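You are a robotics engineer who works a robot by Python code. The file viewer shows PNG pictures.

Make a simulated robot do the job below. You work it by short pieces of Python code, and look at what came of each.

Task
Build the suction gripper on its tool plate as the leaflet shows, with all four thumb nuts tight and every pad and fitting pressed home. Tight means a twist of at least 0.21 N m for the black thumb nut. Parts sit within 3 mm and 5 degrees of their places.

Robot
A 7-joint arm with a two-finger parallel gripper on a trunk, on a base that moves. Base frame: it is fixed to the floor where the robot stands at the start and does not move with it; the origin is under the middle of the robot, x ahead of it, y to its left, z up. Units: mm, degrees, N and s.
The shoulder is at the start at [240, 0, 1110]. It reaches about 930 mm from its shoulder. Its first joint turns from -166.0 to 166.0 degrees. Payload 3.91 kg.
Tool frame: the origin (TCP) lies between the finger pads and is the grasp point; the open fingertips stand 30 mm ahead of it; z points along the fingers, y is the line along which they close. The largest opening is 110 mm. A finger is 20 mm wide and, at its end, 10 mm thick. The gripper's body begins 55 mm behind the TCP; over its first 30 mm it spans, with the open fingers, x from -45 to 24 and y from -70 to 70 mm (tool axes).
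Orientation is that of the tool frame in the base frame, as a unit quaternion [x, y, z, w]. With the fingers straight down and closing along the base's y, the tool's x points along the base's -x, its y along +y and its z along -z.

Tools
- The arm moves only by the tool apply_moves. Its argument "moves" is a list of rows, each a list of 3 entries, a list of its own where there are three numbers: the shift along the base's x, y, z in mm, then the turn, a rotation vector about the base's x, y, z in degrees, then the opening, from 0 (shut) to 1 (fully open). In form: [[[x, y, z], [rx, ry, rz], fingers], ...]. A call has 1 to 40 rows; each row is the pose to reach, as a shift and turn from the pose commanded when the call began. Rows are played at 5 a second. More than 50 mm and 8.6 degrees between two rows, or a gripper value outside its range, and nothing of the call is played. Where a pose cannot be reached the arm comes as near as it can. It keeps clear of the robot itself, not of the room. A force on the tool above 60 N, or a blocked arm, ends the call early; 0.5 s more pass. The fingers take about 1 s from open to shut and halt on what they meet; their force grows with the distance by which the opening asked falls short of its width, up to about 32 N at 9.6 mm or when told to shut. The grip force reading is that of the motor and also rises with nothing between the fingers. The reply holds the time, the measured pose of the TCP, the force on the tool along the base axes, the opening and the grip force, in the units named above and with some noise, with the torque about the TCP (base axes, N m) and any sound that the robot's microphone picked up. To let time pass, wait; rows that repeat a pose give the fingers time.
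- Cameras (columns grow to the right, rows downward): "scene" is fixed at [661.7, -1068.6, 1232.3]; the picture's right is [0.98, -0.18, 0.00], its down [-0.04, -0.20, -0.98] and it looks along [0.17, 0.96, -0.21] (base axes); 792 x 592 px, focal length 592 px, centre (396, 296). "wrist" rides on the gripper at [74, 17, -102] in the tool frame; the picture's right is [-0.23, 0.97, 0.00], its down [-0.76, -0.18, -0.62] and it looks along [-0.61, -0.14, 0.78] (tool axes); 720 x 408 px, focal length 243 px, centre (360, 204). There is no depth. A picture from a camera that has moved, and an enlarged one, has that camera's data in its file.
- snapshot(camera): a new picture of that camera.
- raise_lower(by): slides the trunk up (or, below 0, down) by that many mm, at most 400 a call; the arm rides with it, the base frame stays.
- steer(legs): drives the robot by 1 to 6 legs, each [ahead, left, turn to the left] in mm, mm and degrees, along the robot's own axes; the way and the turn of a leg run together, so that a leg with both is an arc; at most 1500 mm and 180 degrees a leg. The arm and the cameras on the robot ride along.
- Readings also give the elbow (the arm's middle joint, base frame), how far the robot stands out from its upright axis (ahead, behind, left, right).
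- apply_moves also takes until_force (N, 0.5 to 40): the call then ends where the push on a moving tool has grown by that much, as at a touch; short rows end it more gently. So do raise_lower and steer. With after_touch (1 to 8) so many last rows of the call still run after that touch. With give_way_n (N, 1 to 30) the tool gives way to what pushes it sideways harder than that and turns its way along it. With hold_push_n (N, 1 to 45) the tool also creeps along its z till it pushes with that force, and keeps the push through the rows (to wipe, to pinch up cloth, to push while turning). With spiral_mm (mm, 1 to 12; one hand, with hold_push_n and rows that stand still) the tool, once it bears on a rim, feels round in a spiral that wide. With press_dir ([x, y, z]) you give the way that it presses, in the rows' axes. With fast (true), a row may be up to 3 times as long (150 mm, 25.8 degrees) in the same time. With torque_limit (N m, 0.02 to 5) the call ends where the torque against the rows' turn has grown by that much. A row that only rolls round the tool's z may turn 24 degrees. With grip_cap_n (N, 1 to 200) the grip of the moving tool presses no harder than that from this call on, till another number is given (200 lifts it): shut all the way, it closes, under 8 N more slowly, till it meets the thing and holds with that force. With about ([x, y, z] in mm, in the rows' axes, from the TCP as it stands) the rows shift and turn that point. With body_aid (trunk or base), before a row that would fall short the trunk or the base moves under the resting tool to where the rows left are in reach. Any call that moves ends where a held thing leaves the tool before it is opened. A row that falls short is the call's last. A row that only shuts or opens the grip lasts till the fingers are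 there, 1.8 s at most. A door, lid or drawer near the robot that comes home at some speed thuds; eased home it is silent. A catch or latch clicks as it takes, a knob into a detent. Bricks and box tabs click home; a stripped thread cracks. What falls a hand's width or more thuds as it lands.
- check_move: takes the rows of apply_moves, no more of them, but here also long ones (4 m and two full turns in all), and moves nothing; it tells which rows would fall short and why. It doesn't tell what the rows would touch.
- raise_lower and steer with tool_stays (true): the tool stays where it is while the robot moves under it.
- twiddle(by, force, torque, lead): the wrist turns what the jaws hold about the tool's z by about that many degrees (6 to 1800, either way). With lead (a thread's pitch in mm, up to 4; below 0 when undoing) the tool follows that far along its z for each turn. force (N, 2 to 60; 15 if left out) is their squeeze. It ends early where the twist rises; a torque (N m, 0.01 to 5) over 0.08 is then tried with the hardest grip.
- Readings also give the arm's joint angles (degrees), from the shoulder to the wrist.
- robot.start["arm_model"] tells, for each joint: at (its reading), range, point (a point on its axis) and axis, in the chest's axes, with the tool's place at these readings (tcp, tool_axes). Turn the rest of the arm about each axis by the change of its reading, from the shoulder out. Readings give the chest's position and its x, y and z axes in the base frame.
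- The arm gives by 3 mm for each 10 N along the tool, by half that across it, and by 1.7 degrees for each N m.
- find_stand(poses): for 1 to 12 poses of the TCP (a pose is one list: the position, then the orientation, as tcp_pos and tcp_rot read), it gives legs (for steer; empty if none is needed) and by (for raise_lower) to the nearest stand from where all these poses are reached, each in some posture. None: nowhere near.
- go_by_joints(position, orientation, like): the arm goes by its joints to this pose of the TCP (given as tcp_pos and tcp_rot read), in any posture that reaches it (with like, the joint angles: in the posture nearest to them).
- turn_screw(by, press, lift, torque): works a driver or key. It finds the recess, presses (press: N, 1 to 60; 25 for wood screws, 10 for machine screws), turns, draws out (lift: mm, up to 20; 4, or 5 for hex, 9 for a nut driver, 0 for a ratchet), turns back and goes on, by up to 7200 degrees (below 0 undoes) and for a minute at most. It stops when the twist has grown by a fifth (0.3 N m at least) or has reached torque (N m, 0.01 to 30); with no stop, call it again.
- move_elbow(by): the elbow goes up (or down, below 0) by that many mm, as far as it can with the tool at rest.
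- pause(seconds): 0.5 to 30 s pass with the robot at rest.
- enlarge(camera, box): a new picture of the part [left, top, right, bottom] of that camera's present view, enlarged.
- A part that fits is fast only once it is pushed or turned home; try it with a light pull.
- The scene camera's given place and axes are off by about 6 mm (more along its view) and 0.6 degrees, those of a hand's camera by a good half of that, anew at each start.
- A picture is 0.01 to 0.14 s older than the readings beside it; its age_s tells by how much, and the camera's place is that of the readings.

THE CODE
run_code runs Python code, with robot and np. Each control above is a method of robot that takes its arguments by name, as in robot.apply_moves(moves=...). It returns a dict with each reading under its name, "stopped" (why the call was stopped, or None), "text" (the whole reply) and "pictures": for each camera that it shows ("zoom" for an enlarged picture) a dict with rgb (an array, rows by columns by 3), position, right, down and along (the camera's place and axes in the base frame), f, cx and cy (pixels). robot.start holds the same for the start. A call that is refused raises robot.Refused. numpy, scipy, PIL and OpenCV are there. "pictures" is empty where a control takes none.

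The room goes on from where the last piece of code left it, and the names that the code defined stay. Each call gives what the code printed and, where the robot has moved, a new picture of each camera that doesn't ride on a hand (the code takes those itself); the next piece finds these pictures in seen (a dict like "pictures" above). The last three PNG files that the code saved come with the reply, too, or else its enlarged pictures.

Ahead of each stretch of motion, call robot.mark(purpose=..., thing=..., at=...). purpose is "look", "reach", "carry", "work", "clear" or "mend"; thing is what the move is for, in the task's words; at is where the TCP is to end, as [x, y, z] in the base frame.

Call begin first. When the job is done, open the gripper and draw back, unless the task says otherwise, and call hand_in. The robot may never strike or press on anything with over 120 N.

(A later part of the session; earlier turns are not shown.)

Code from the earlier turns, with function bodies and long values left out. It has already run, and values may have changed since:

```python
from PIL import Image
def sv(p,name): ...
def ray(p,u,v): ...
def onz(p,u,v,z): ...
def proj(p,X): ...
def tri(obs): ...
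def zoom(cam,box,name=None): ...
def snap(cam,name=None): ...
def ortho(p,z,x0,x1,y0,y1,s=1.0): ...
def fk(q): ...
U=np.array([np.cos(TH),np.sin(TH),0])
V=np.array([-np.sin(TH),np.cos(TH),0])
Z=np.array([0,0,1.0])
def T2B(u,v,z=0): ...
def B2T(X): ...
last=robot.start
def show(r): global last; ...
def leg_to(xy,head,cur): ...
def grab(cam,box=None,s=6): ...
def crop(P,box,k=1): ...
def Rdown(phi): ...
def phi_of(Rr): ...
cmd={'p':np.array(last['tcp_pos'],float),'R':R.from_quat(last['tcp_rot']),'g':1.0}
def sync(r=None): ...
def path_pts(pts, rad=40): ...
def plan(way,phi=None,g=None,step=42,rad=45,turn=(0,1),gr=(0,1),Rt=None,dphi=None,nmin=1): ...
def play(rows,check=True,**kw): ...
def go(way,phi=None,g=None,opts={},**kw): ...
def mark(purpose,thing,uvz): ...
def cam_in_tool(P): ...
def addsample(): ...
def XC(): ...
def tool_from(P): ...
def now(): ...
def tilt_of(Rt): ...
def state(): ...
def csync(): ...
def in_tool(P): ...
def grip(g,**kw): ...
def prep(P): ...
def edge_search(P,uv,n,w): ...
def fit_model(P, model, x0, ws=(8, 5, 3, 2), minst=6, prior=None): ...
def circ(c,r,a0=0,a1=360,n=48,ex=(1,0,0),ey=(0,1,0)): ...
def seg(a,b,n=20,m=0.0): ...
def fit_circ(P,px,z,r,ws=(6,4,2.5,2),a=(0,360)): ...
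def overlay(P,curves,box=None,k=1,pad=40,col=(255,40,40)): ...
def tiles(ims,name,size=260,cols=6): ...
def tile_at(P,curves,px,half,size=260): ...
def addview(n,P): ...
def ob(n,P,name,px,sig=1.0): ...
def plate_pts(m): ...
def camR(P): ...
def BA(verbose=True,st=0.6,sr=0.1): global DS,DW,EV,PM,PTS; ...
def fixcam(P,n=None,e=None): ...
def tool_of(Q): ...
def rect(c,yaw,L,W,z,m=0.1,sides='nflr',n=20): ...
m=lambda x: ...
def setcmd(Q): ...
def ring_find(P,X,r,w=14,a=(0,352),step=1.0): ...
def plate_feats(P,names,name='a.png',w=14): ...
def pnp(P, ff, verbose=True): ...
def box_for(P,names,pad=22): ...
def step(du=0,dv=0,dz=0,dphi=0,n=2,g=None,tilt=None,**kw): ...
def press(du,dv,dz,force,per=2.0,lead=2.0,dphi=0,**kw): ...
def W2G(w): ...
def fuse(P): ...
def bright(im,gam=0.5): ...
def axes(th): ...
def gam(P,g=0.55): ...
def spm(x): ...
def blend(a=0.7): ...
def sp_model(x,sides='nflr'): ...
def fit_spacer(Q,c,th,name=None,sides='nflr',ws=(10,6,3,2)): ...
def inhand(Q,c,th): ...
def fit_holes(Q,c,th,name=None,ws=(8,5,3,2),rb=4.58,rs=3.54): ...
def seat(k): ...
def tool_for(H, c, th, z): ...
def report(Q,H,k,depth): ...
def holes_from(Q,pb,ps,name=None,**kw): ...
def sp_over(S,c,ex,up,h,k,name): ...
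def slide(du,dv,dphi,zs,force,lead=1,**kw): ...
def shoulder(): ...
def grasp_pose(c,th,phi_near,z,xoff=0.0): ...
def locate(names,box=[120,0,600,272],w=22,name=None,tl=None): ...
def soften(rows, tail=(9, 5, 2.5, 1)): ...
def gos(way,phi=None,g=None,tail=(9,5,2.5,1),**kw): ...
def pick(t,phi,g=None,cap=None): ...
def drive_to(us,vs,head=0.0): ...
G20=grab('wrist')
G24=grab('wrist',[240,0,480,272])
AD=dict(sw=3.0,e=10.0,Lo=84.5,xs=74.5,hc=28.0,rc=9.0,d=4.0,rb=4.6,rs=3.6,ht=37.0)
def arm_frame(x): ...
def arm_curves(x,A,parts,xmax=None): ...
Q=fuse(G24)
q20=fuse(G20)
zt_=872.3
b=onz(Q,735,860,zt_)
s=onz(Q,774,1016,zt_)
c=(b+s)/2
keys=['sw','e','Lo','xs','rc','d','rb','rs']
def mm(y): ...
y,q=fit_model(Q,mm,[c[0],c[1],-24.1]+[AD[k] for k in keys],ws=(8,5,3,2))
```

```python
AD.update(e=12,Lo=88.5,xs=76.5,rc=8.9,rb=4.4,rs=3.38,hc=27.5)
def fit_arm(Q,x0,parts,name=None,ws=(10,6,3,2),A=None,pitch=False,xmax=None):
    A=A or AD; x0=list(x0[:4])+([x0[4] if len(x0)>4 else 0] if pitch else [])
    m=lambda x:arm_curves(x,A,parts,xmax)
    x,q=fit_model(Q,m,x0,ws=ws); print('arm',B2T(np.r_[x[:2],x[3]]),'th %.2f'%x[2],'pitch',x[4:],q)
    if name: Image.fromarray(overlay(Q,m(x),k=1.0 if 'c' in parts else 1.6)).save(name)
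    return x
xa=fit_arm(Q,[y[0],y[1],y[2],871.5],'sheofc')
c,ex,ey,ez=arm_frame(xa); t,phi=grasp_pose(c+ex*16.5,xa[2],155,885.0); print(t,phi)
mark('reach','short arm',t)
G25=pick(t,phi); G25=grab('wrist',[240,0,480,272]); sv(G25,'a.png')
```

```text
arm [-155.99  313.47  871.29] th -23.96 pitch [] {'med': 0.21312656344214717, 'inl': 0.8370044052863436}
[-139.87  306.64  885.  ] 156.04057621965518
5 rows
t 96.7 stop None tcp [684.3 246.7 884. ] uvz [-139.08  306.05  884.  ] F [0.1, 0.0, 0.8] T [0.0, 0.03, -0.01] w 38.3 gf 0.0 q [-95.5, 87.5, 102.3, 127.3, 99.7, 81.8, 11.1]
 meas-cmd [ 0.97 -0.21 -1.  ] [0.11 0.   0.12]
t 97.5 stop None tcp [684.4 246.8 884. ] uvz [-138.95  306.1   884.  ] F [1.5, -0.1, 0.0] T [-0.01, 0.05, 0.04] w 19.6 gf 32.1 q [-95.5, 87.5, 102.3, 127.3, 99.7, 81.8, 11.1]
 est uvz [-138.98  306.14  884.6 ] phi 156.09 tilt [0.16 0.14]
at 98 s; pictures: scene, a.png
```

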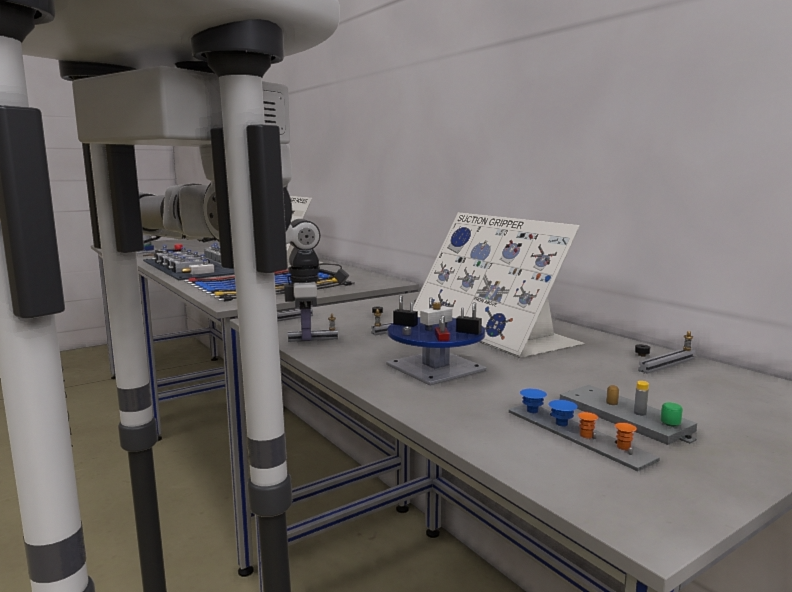

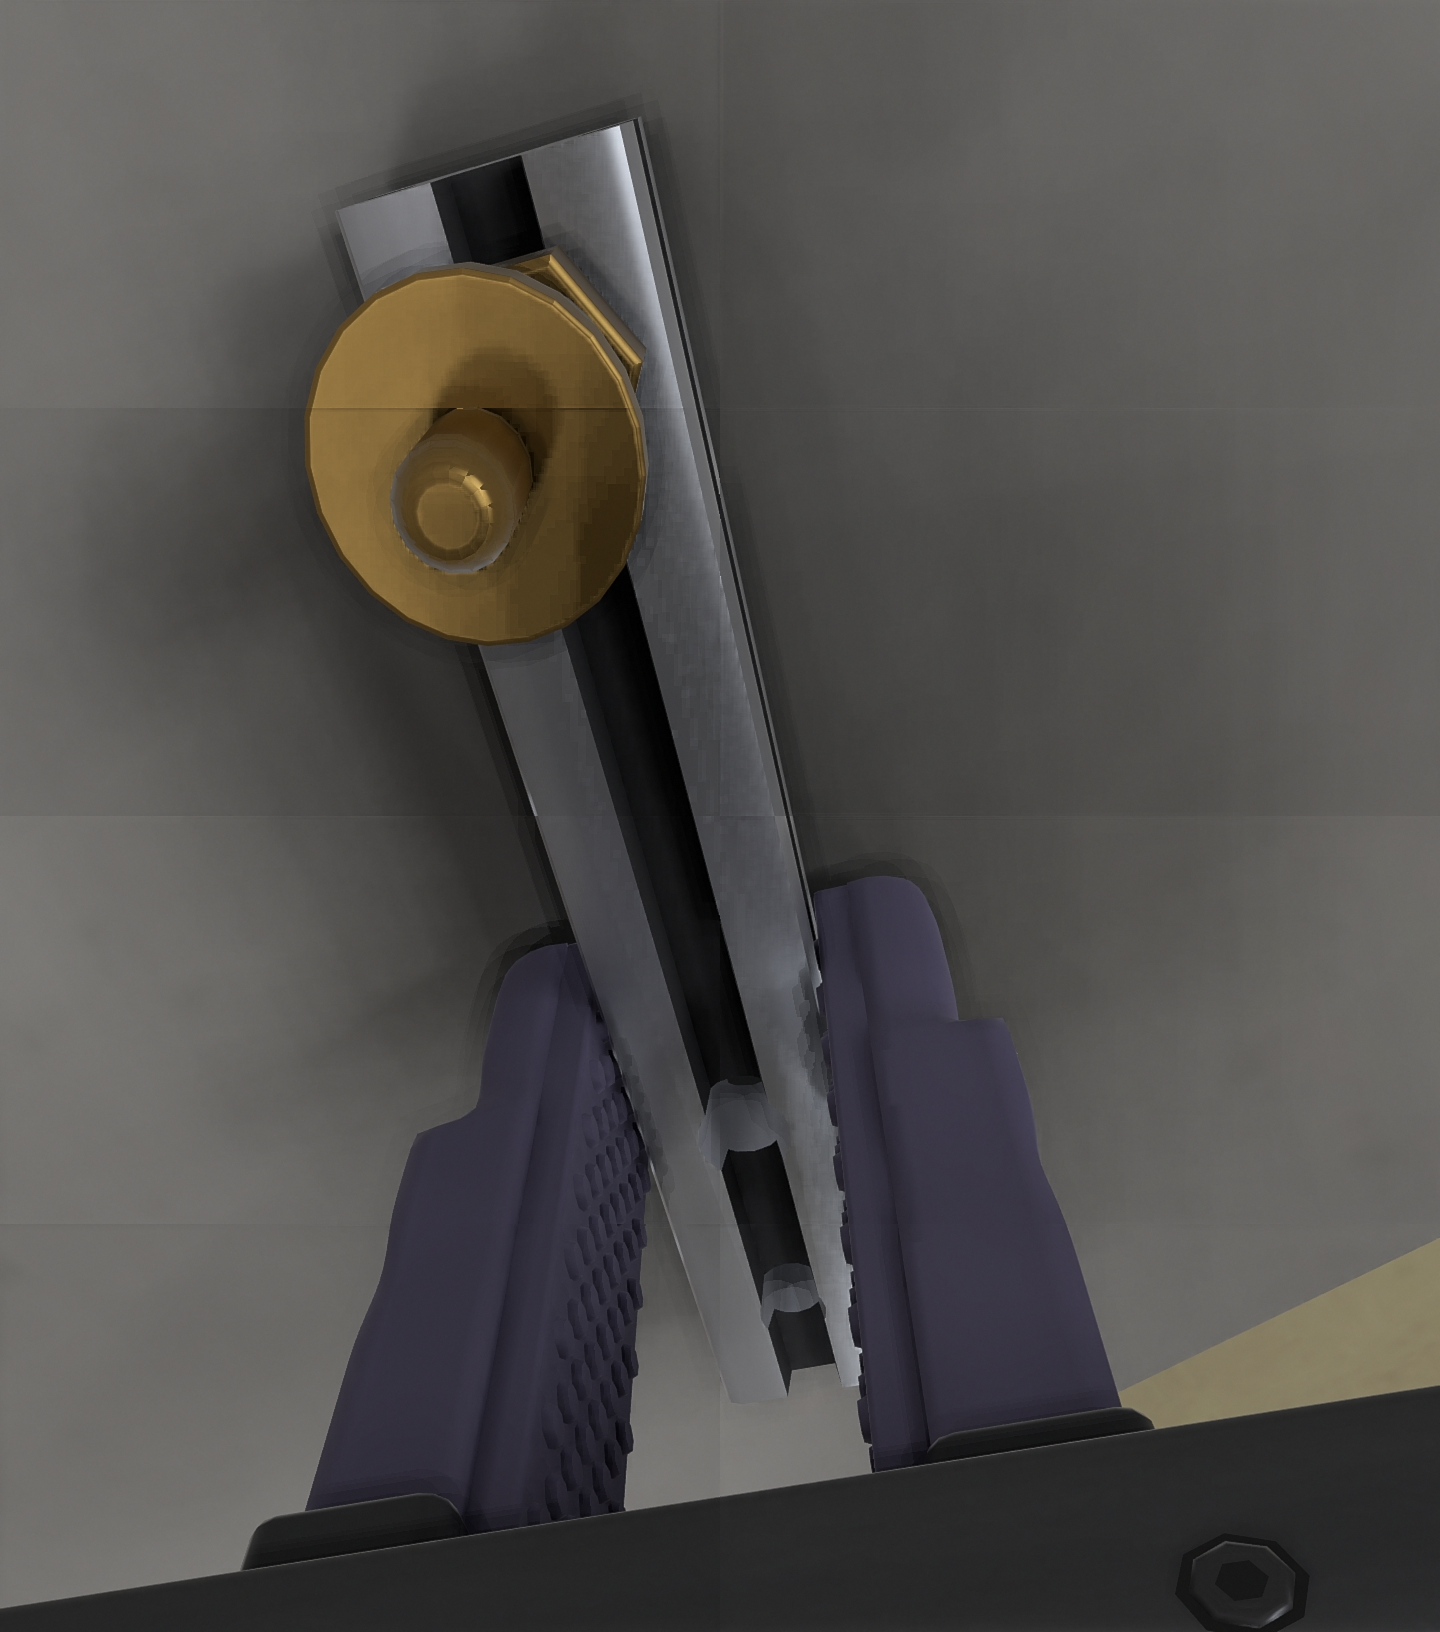

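```python
Q=fuse(G25)
xa=fit_arm(Q,xa,'sheof','a.png',ws=(16,10,6,3,2))
keys=['xs','hc','rc','Lo','e']
def mm(y):
    A=dict(AD,**dict(zip(keys,y[4:]))); return arm_curves(y[:4],A,'sheofc')
y,q=fit_model(Q,mm,list(xa[:4])+[AD[k] for k in keys],ws=(8,5,3,2)); print(B2T(np.r_[y[:2],y[3]]),y[2],dict(zip(keys,y[4:].round(2))),q)
H=inhand(Q,np.array([xa[0],xa[1],xa[3]]),xa[2])
```

```text
arm [-155.79  312.72  871.6 ] th -23.53 pitch [] {'med': 0.3870537080670339, 'inl': 0.7307692307692307}
[-155.04  312.23  872.63] -23.546339073800567 {'xs': np.float64(75.46), 'hc': np.float64(27.85), 'rc': np.float64(8.83), 'Lo': np.float64(87.63), 'e': np.float64(11.78)} {'med': 0.1796653681149633, 'inl': 0.6828193832599119}
inhand [-18.08   0.83  12.67] dth -179.61 [  0.09  -0.19 -57.3 ]
at 98 s; pictures: none, as the robot has not moved
```

```python
H=inhand(Q,np.array([(xa[0]+y[0])/2,(xa[1]+y[1])/2,(xa[3]+y[3])/2]),xa[2]); ya=y.copy()
cs,ths=seat('FR'); t,phi=tool_for(H,cs,ths,PTS['FRs'][2]+H['c'][2]+20+7); print(t,phi)
blend(0.5); mark('carry','short arm',(t[0],t[1],991))
r=gos([(-139,306,990),(-75,160,1055),(t[0],t[1],1060),t],phi=phi,rad=60,turn=(0.15,0.85)); print(r['elbow'])
pc=cmd['p'].copy()
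G26,Q=locate(['sG','sY','NRs','NRp'],name='a.png')
e,dth,c,ex,up=report(Q,H,'FR',20); print('meas-cmd',B2T(cmd['p'])-B2T(pc))
S26=grab('scene',[420,250,550,346])
def arm_over(S,c,ex,up,k,name,A=None,kk=3.5):
    A=A or AD; ey=np.cross(up,ex); cur=[]
    for a in (-11.5-A['e'],A['Lo']):
        for b in (10,-10): cur.append(seg(c+ex*a+ey*b,c+ex*a+ey*b-up*20,12))
    for b in (3,-3): cur.append(seg(c-ex*23.5+ey*b,c+ex*60+ey*b,30))
    cur+=[circ(c+ex*11.5,4.4,n=24),circ(c-ex*11.5,3.4,n=24),circ(PTS[k+'s'],3,n=24),circ(PTS[k+'p'],2,n=24),circ(c+ex*A['xs']+up*A['hc'],A['rc'])]
    Image.fromarray(overlay(fixcam(S),cur,k=kk,pad=15)).save(name)
arm_over(S26,c,ex,up,'FR','b.png')
```

```text
inhand [-17.64   0.89  12.16] dth -179.61 [  0.09  -0.19 -57.3 ]
[  26.32  -80.4  1028.24] 120.30289389381869
19 rows
t 101.5 stop None tcp [ 993.6  -37.  1029.9] uvz [  26.07  -79.8  1029.9 ] F [0.4, -1.1, -2.1] T [0.02, 0.08, 0.01] w 19.5 gf 31.8 q [-29.2, 104.2, 87.5, 121.9, 76.6, 84.6, -12.7]
 meas-cmd [-0.47  0.45  1.66] [-0.04 -0.11  0.01]
[724.6, 207.4, 1257.5]
sG [ 5.72 -9.17] 3.95 0.07 1.0
sY [  3.53 -10.77] 3.98 0.11 0.49
NRs [  7.88 -14.29] 2.98 0.09 0.98
NRp [  7.31 -15.66] 1.85 0.58 0.67
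pnp e [-0.56  1.75  0.76  0.01 -0.03 -0.01] res {'sG': [-0.0, -0.6], 'NRs': [0.1, 0.2], 'NRp': [-0.5, 2.0]}
tool [  26.7   -79.55 1028.39] phi 120.35 tilt [ 0.   -0.03] | need du,dv [-0.3  -0.83] dth -0.04 gap to stud top 7.1 part tilt [0.21 0.05]
meas-cmd [0.38 0.86 0.15]
at 102 s; pictures: scene, a.png, b.png
```

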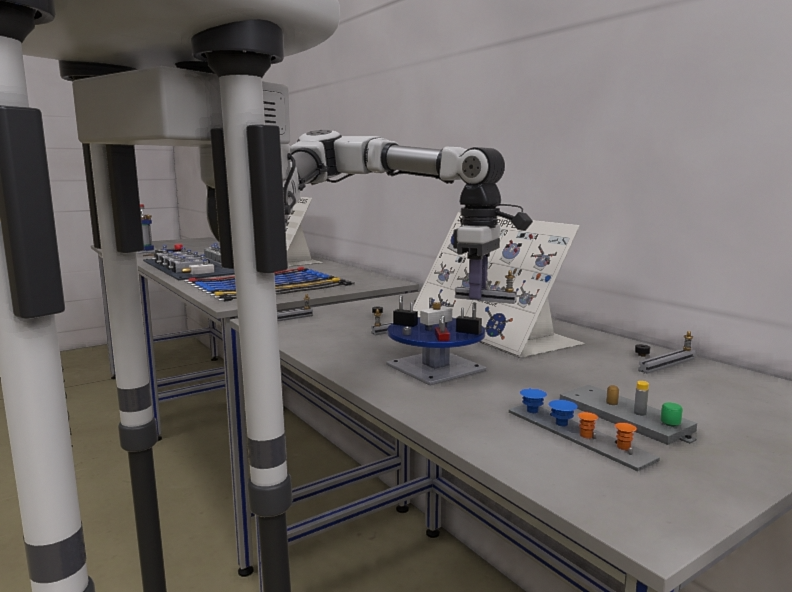

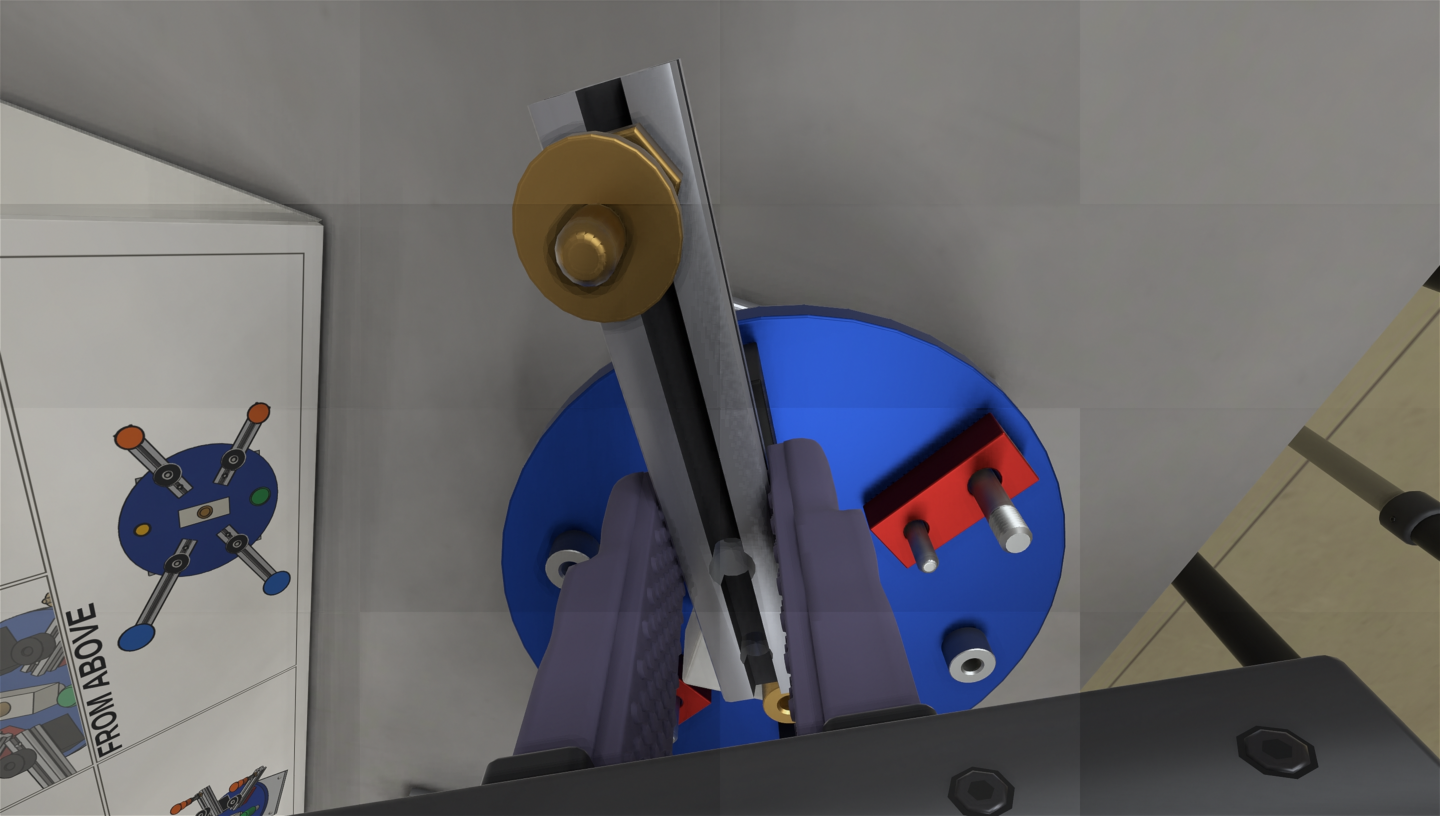

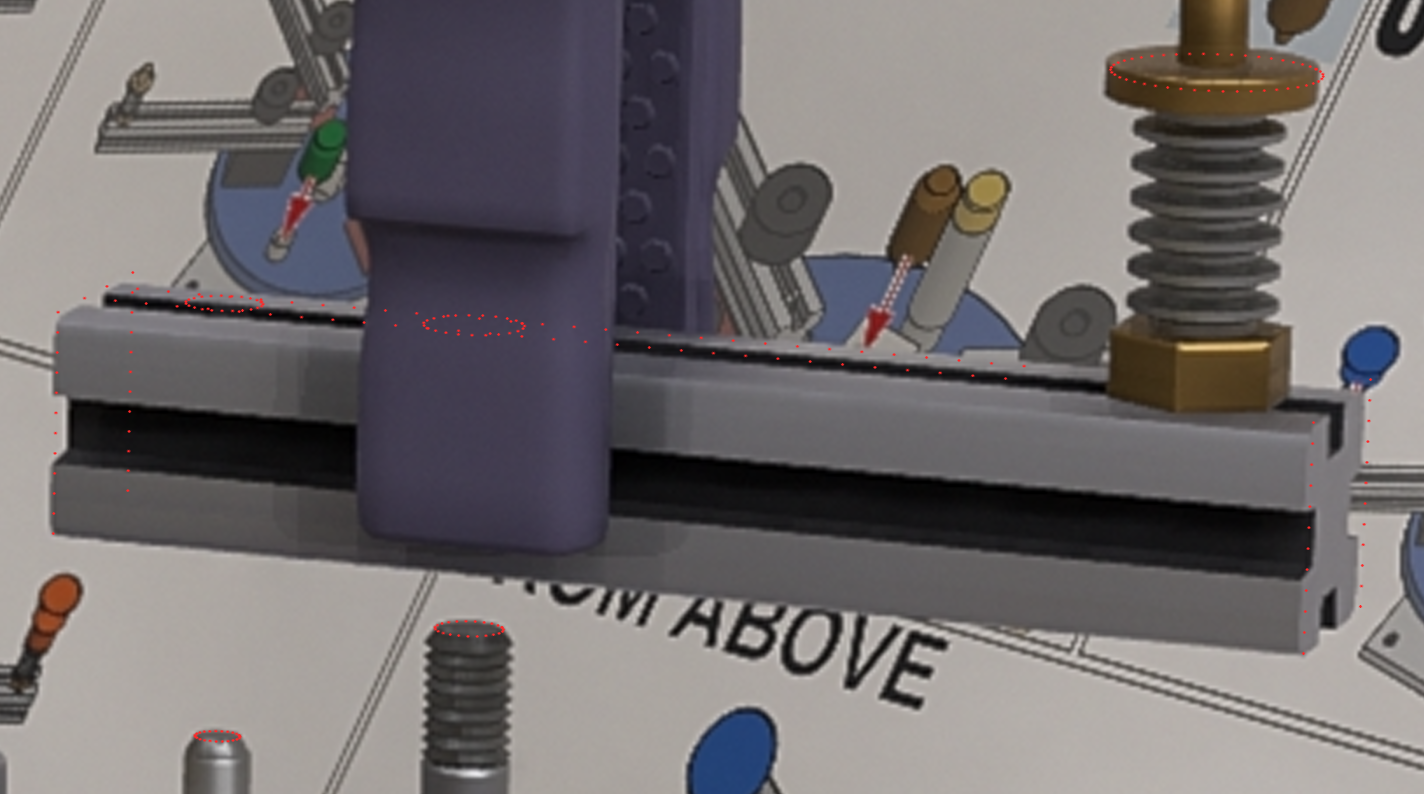

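```python
H['c'][0]-=0.3
r=slide(-0.15,-1.0,0,[1.5,3,4.5,6,8,10,13,15.5],8,lead=1)
G27,Q=locate(['sG','NRs','NRp'],box=[360,68,600,272])
e,dth,c,ex,up=report(Q,H,'FR',20); F_=np.array(last['force']); print('Fuv',F_@U,F_@V)
S27=grab('scene',[420,250,550,346]); arm_over(S27,c,ex,up,'FR','b.png')
```

```text
t 103.6 stop None tcp [ 993.9  -37.8 1014.2] uvz [  26.02  -80.65 1014.2 ] F [-0.8, -0.6, -1.1] T [0.01, 0.02, -0.01] w 19.5 gf 32.2 q [-28.7, 103.2, 89.5, 122.3, 78.5, 83.4, -13.3]
 meas-cmd [-0.44 -0.32  1.31] [-0.01 -0.09 -0.03]
sG [6.69 6.95] 3.98 0.09 0.71
NRs [8.65 8.4 ] 3.0 0.09 1.0
NRp [8.02 6.55] 1.68 0.22 0.91
pnp e [-0.7  -0.81  0.28  0.06 -0.06 -0.01] res {'sG': [-0.2, -0.3], 'NRs': [0.2, -0.0], 'NRp': [-0.3, 0.8]}
tool [  26.87  -81.31 1013.05] phi 120.38 tilt [ 0.05 -0.04] | need du,dv [-0.34  0.69] dth -0.08 gap to stud top -8.2 part tilt [0.16 0.06]
Fuv -0.9760312364714215 -0.21763047909718009
at 104 s; pictures: scene, b.png
```

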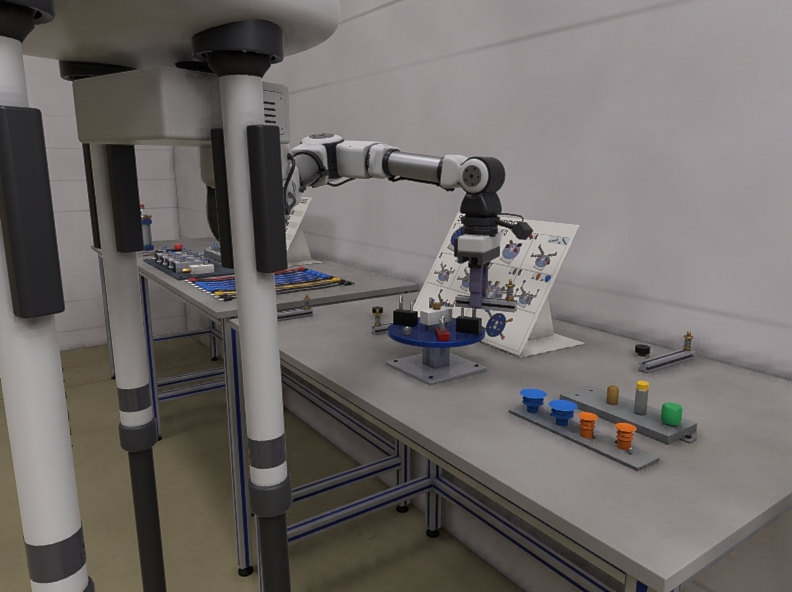

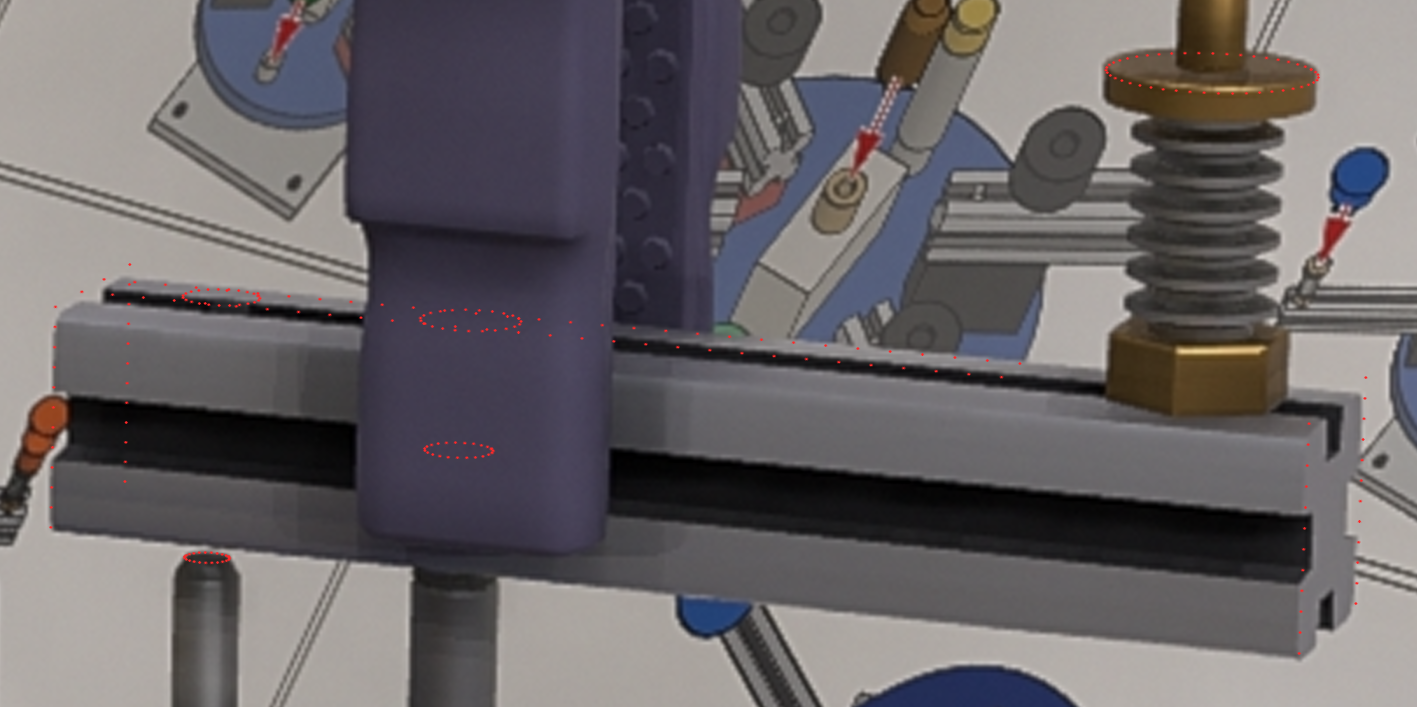

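```python
r=slide(-0.38,0.8,-0.05,[0.5,1.5,3,4.5,6,8,11,15,18,21,23,25,27,29],8,lead=1); state()
S=grab('scene',[420,270,550,366]); sv(crop(S,[100,50,700,450],2.0),'b.png')
```

```text
t 105.5 stop stopped in row 7: the force on the tool changed by as much as was asked; the commanded pose now lies on the row's line, as far along as the tool got tcp [ 993.3  -39.1 1010.6] uvz [  24.93  -81.59 1010.6 ] F [0.3, 0.7, -1.9] T [-0.01, -0.01, 0.02] w 19.5 gf 32.1 q [-28.9, 103.1, 89.7, 122.4, 78.7, 83.2, -13.2]

 est uvz [  25.13  -80.63 1010.81] phi 120.38 tilt [0.01 0.05]
at 105 s; pictures: scene, b.png
```

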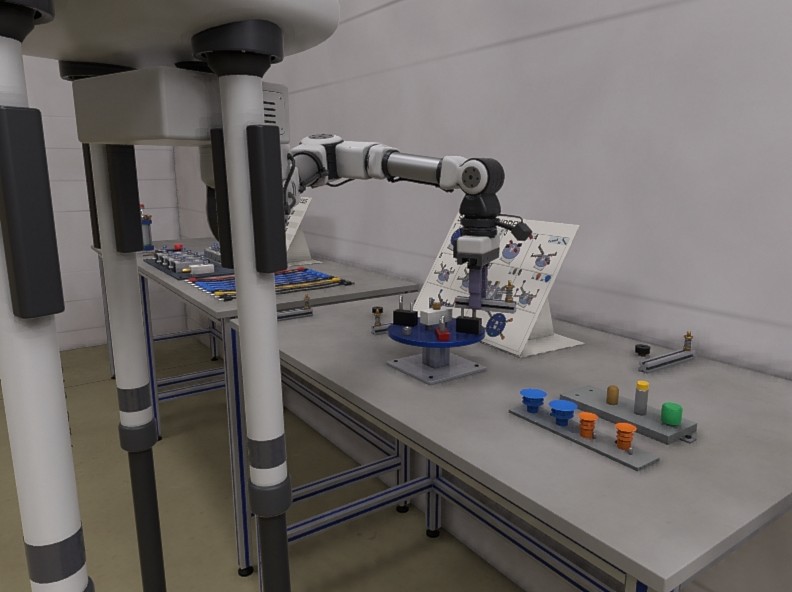

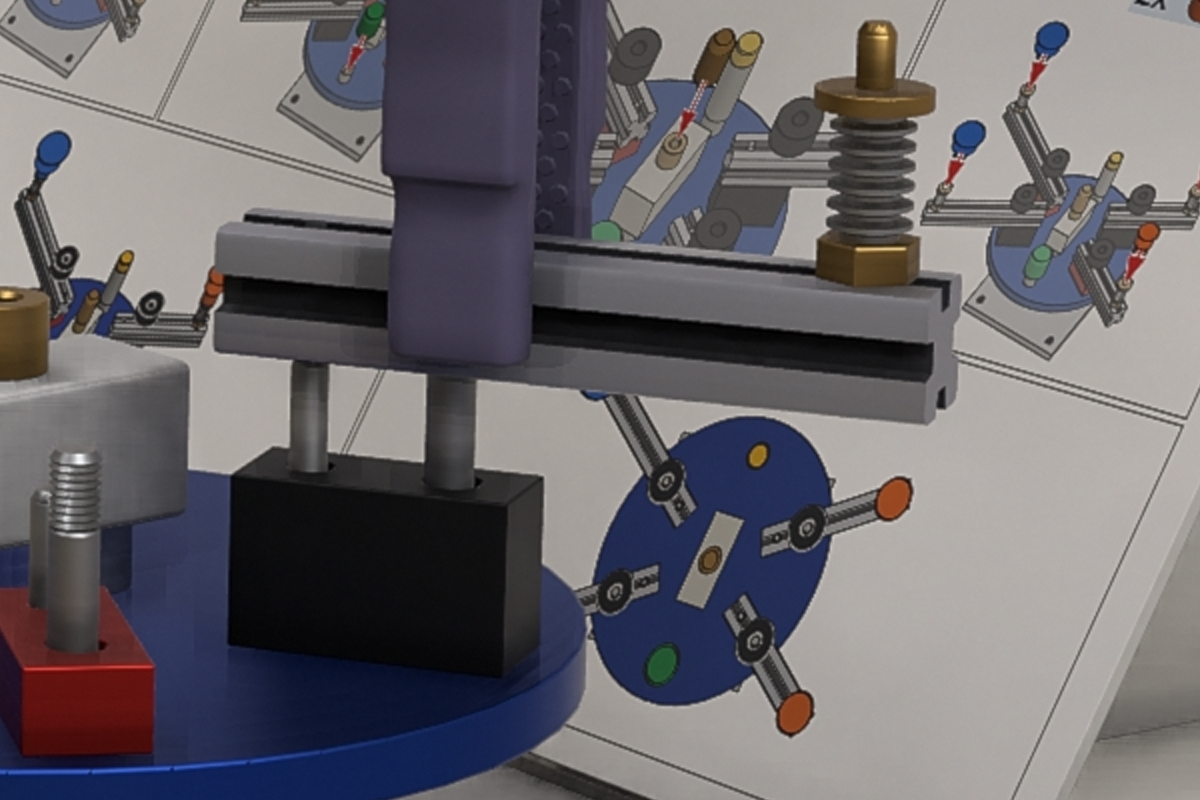

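```python
G28,Q=locate(['sG','NRs','NRp'],box=[240,0,600,272])
e,dth,c,ex,up=report(Q,H,'FR',20)
th=np.degrees(np.arctan2(ex@V,ex@U))
xa2=fit_arm(Q,[c[0],c[1],th,c[2]],'sheof','a.png',ws=(8,5,3,2)); inhand(Q,np.array([xa2[0],xa2[1],xa2[3]]),xa2[2])
xa3=fit_arm(Q,[c[0],c[1],th,c[2]],'sheof',None,ws=(8,5,3,2),pitch=True)
print(B2T(seat('FR')[0]),seat('FR')[1]-360)
S28=grab('scene',[420,250,550,346]); arm_over(S28,c,ex,up,'FR','b.png')
```

```text
sG [9.22 1.43] 3.98 0.07 0.58
NRs [12.41  0.08] 2.99 0.11 1.0
NRp [11.57 -0.7 ] 1.66 0.23 0.89
pnp e [-1.28 -0.01  0.13 -0.   -0.03 -0.  ] res {'NRs': [0.0, -0.1], 'NRp': [-0.4, 0.5]}
tool [  26.39  -80.18 1010.71] phi 120.36 tilt [0.04 0.06] | need du,dv [ 0.15 -0.5 ] dth -0.06 gap to stud top -10.5 part tilt [ 0.17 -0.04]
arm [ 16.59 -65.03 998.  ] th -59.32 pitch [] {'med': 0.3060587322968028, 'inl': 0.8571428571428571}
inhand [-18.02   0.81  12.72] dth -179.68 [ -0.03  -0.06 -57.3 ]
arm [ 16.59 -65.05 998.05] th -59.33 pitch [0.13] {'med': 0.2897656796145844, 'inl': 0.8461538461538461}
[ 16.65 -65.63 983.07] -59.31123743720781
at 105 s; pictures: b.png
```

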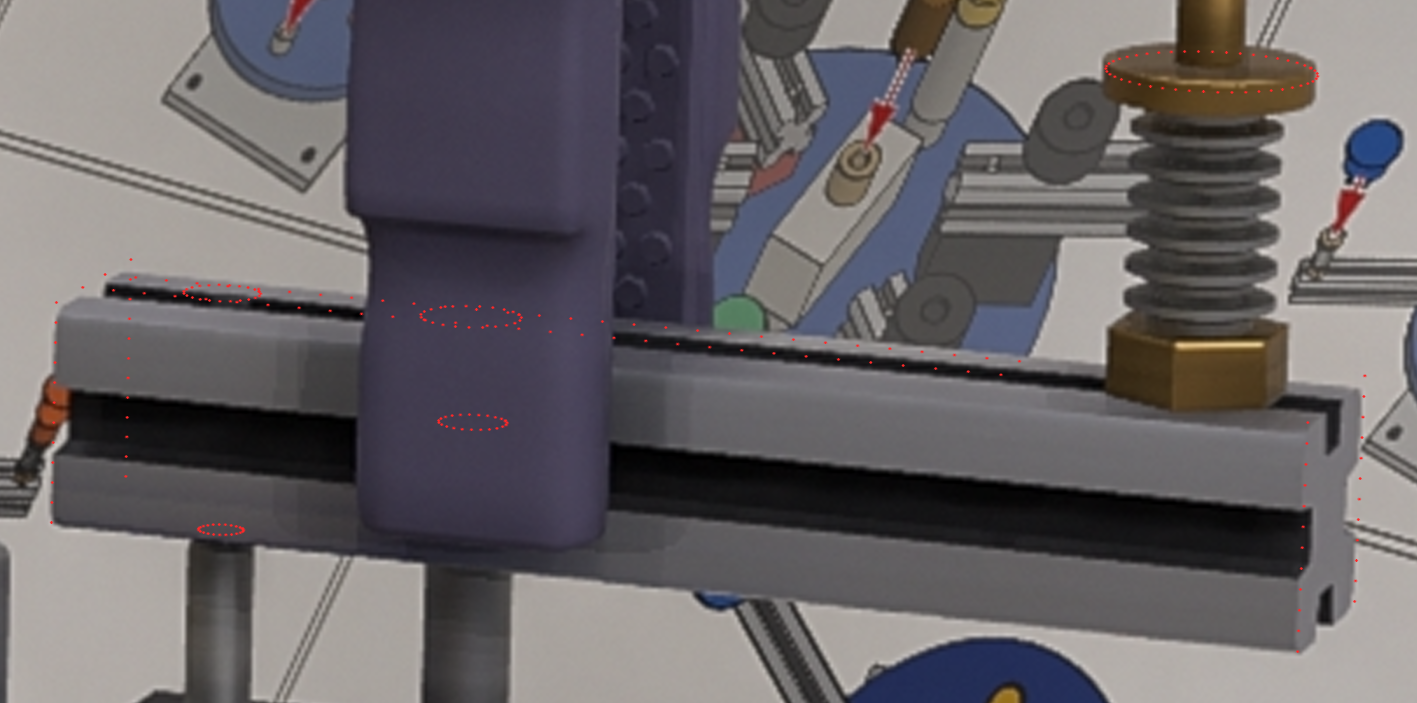

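```python
d=U*0.07+V*(-0.38); rows=[[[float(x) for x in d],[0,0,0],0.0]]*3
try:
    r=robot.apply_moves(moves=rows,hold_push_n=8,spiral_mm=1.5); show(r); print(r['text']); sync()
except robot.Refused as e: print('refused',e)
state(); S=grab('scene',[420,270,550,366]); sv(crop(S,[100,50,700,450],2.0),'b.png')
```

```text
t 109.3 stop stopped in row 3: it sank and bears again, or is held from two sides; the commanded pose is now the measured one tcp [993.2 -37.5 992.8] uvz [ 25.5  -80.09 992.8 ] F [0.2, -0.3, -0.1] T [0.0, 0.01, -0.01] w 19.5 gf 32.2 q [-28.4, 102.1, 92.1, 122.7, 81.0, 81.9, -13.7]
time: 109.3
tcp_pos: [993.2, -37.5, 992.8]
tcp_rot: [0.952, -0.305, 0.0, -0.001]
force: [0.2, -0.3, -0.1]
mean force: [-0.22, -0.02, 3.11]
torque: [0.0, 0.01, -0.01]
grip_width: 19.5
grasp_force: 32.2
joint angles: [-28.4, 102.1, 92.1, 122.7, 81.0, 81.9, -13.7]
elbow: [732.4, 208.3, 1243.2]
joints allow a turn about the tool's z of: [180.0, -160.0]
the tool went since the first touch: [0.2, -0.2, -18.0]
trunk travel left (down, up): [-685.0, -2.0]
robot x, y, heading: [421.5, -283.8, 44.3]
stands out: [648.0, 340.0, 340.0, 340.0]
chest position: [523.5, -187.7, 1169.5]
chest axes: [[0.7149, 0.6993, 0.0], [-0.6993, 0.7149, -0.0001], [-0.0001, 0.0001, 1.0]]
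stopped in row 3: it sank and bears again, or is held from two sides; the commanded pose is now the measured one
 est uvz [ 25.82 -80.32 992.87] phi 120.29 tilt [0.02 0.18]
at 109 s; pictures: scene, b.png
```

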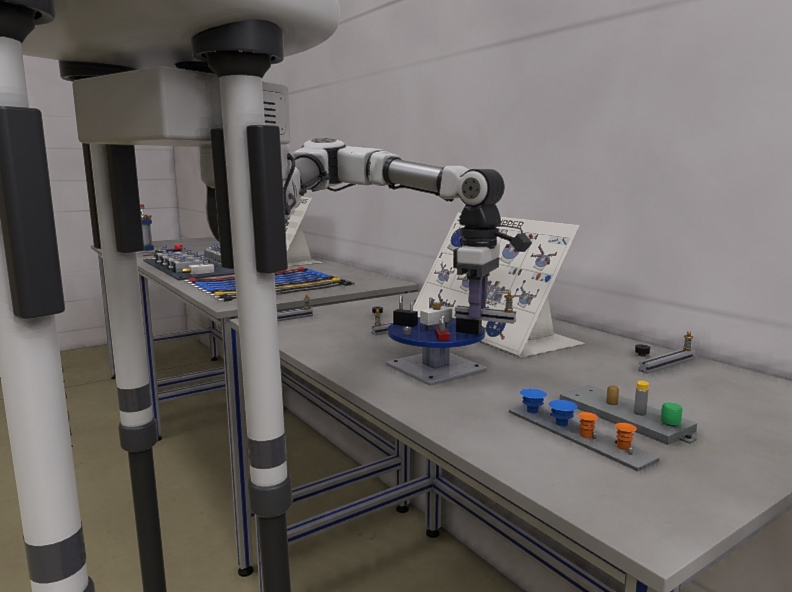

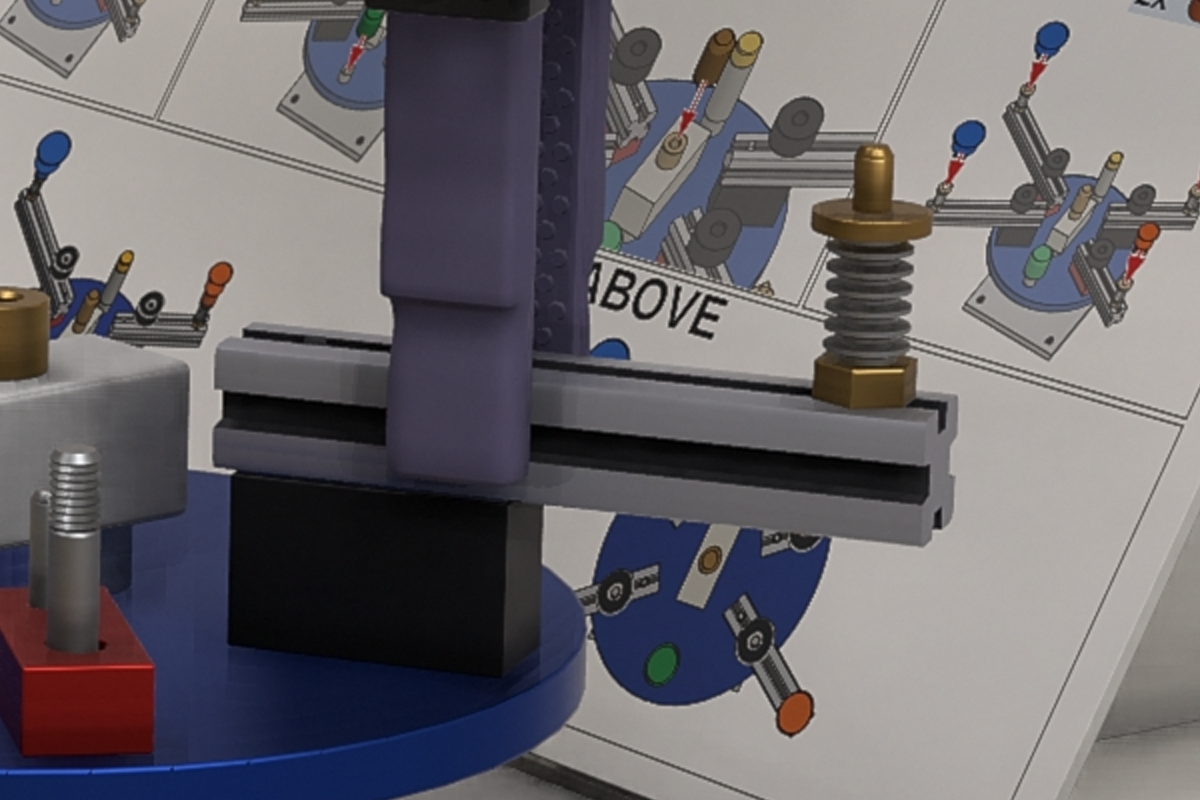

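```python
mark('clear','short arm',(26,-80,1040))
r=grip(W2G(38)); blend(0.5)
mark('reach','short arm',(80,254,885))
r=gos([(26,-80.3,1050),(55,120,1040),(80,254,985),(80,254,945)],phi=179,rad=55,turn=(0.15,0.9),tail=(6,2)); addsample(); state()
G29=grab('wrist'); sv(crop(G29,[0,0,4320,1632],1/3),'a.png')
S=grab('scene',[420,270,550,366]); sv(crop(S,[100,50,700,450],2.0),'b.png')
```

```text
t 110.8 stop None tcp [992.9 -38.  996.2] uvz [ 25.02 -80.42 996.2 ] F [0.5, 0.4, 0.3] T [-0.01, -0.01, 0.04] w 37.6 gf 0.1 q [-28.5, 102.3, 91.7, 122.7, 80.7, 82.1, -13.7]
14 rows
t 114.5 stop None tcp [905.7 290.9 942.6] uvz [ 80.89 255.22 942.6 ] F [0.1, -0.1, -0.7] T [0.0, 0.01, 0.0] w 37.6 gf 0.1 q [-58.0, 97.7, 99.2, 100.9, 83.9, 79.5, -20.7]
 meas-cmd [ 0.31  1.48 -2.4 ] [-0.09 -0.13  0.13]
 est uvz [ 81.07 253.8  942.58] phi 179.04 tilt [ 0.02 -0.16]
at 115 s; pictures: scene, a.png, b.png
```

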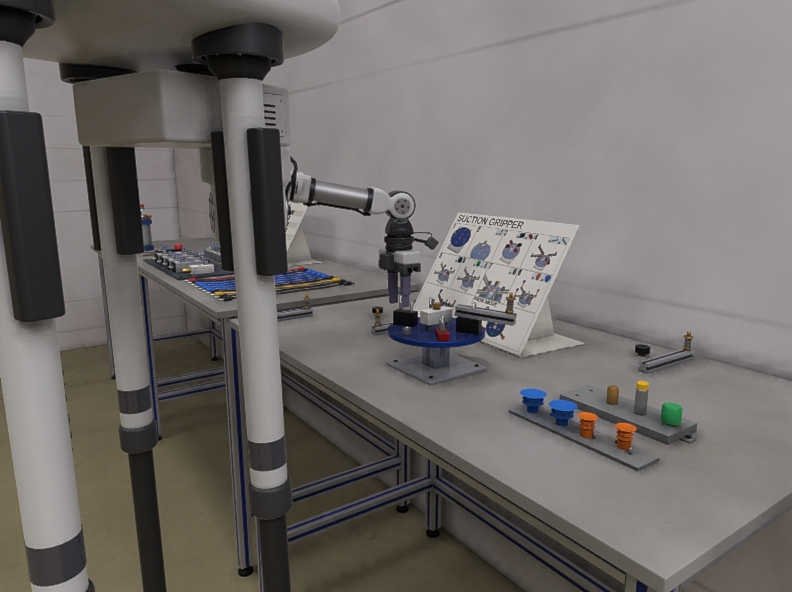

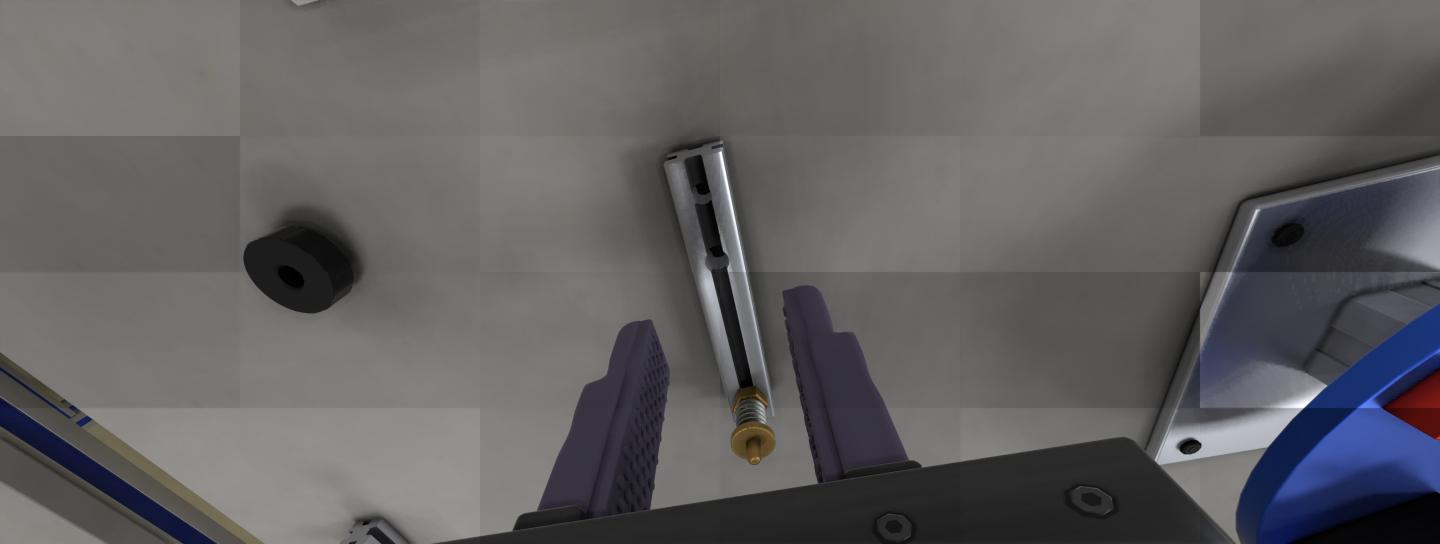

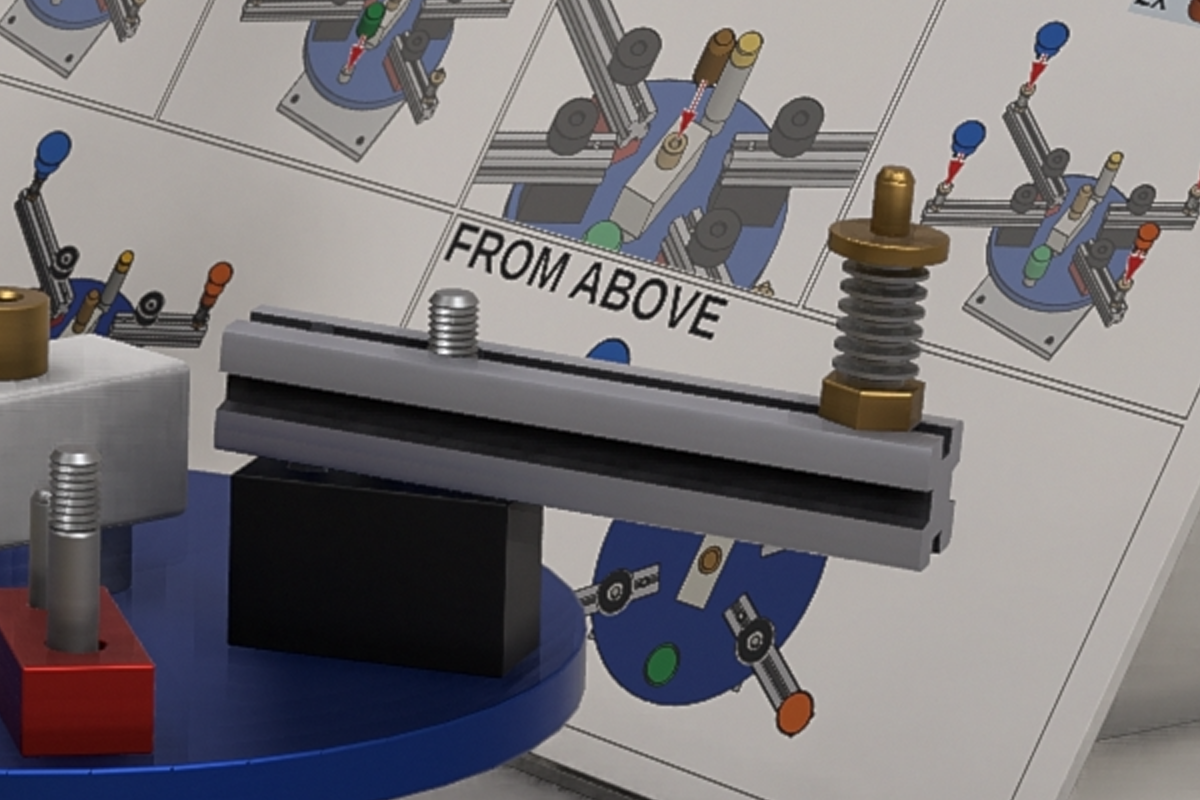

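```python
Q=fuse(G29); print('nut',B2T(onz(Q,291*3,277*3,870.3)))
b=onz(Q,717*3,261*3,871.6); s=onz(Q,701*3,197*3,871.6); c=(b+s)/2; d=b-s; th=np.degrees(np.arctan2(d@V,d@U))
xa=fit_arm(Q,[c[0],c[1],th,871.6],'sheF','b.png',ws=(10,6,3,2))
c,ex,ey,ez=arm_frame(xa); t,phi=grasp_pose(c+ex*16.5,xa[2],179,885.0); print(t,phi)
```

```text
nut [119.08 411.04 870.3 ]
arm [ 97.99 253.98 871.82] th 178.64 pitch [] {'med': 0.16993534151288492, 'inl': 0.9259259259259259}
[ 82.5  254.65 885.  ] 178.63810397535158
at 115 s; pictures: b.png
```

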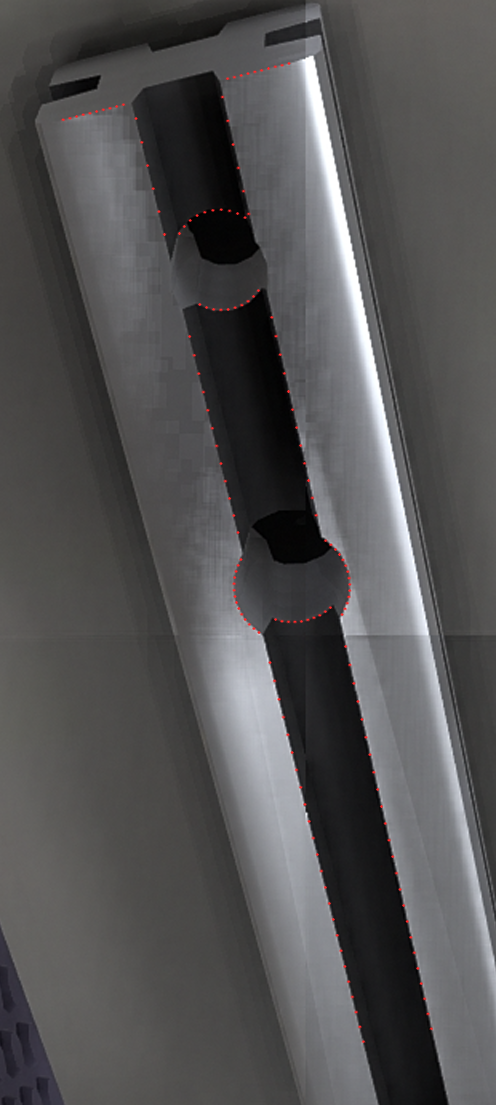

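```python
G30=pick(t,phi); Q=fuse(G30)
xa=fit_arm(Q,xa,'sheF','a.png',ws=(16,10,6,3,2),xmax=45); H=inhand(Q,np.array([xa[0],xa[1],xa[3]]),xa[2])
cs,ths=seat('NR'); t,phi=tool_for(H,cs,ths,PTS['NRs'][2]+H['c'][2]+20+7); print(t,phi)
```

```text
5 rows
t 115.8 stop None tcp [907.4 291.7 884.9] uvz [ 82.77 255.25 884.9 ] F [0.1, -0.2, -0.3] T [0.01, -0.03, 0.01] w 37.6 gf 0.0 q [-56.6, 93.5, 104.2, 99.3, 88.8, 75.4, -20.8]
 meas-cmd [-0.    0.67 -0.1 ] [0.   0.   0.02]
t 116.8 stop None tcp [907.4 291.8 884.9] uvz [ 82.81 255.34 884.9 ] F [0.0, -0.6, 0.6] T [0.04, -0.02, -0.03] w 20.0 gf 32.1 q [-56.6, 93.5, 104.2, 99.3, 88.8, 75.4, -20.8]
 est uvz [ 82.61 256.13 884.52] phi 178.68 tilt [0.04 0.02]
arm [ 97.81 254.68 871.88] th 178.86 pitch [] {'med': 0.2936265736747662, 'inl': 0.8209876543209876}
inhand [15.11  0.71 12.84] dth 0.18 [  0.04  -0.02 -57.3 ]
[ -54.94  -79.19 1014.94] 240.50700602583595
at 117 s; pictures: scene, a.png
```

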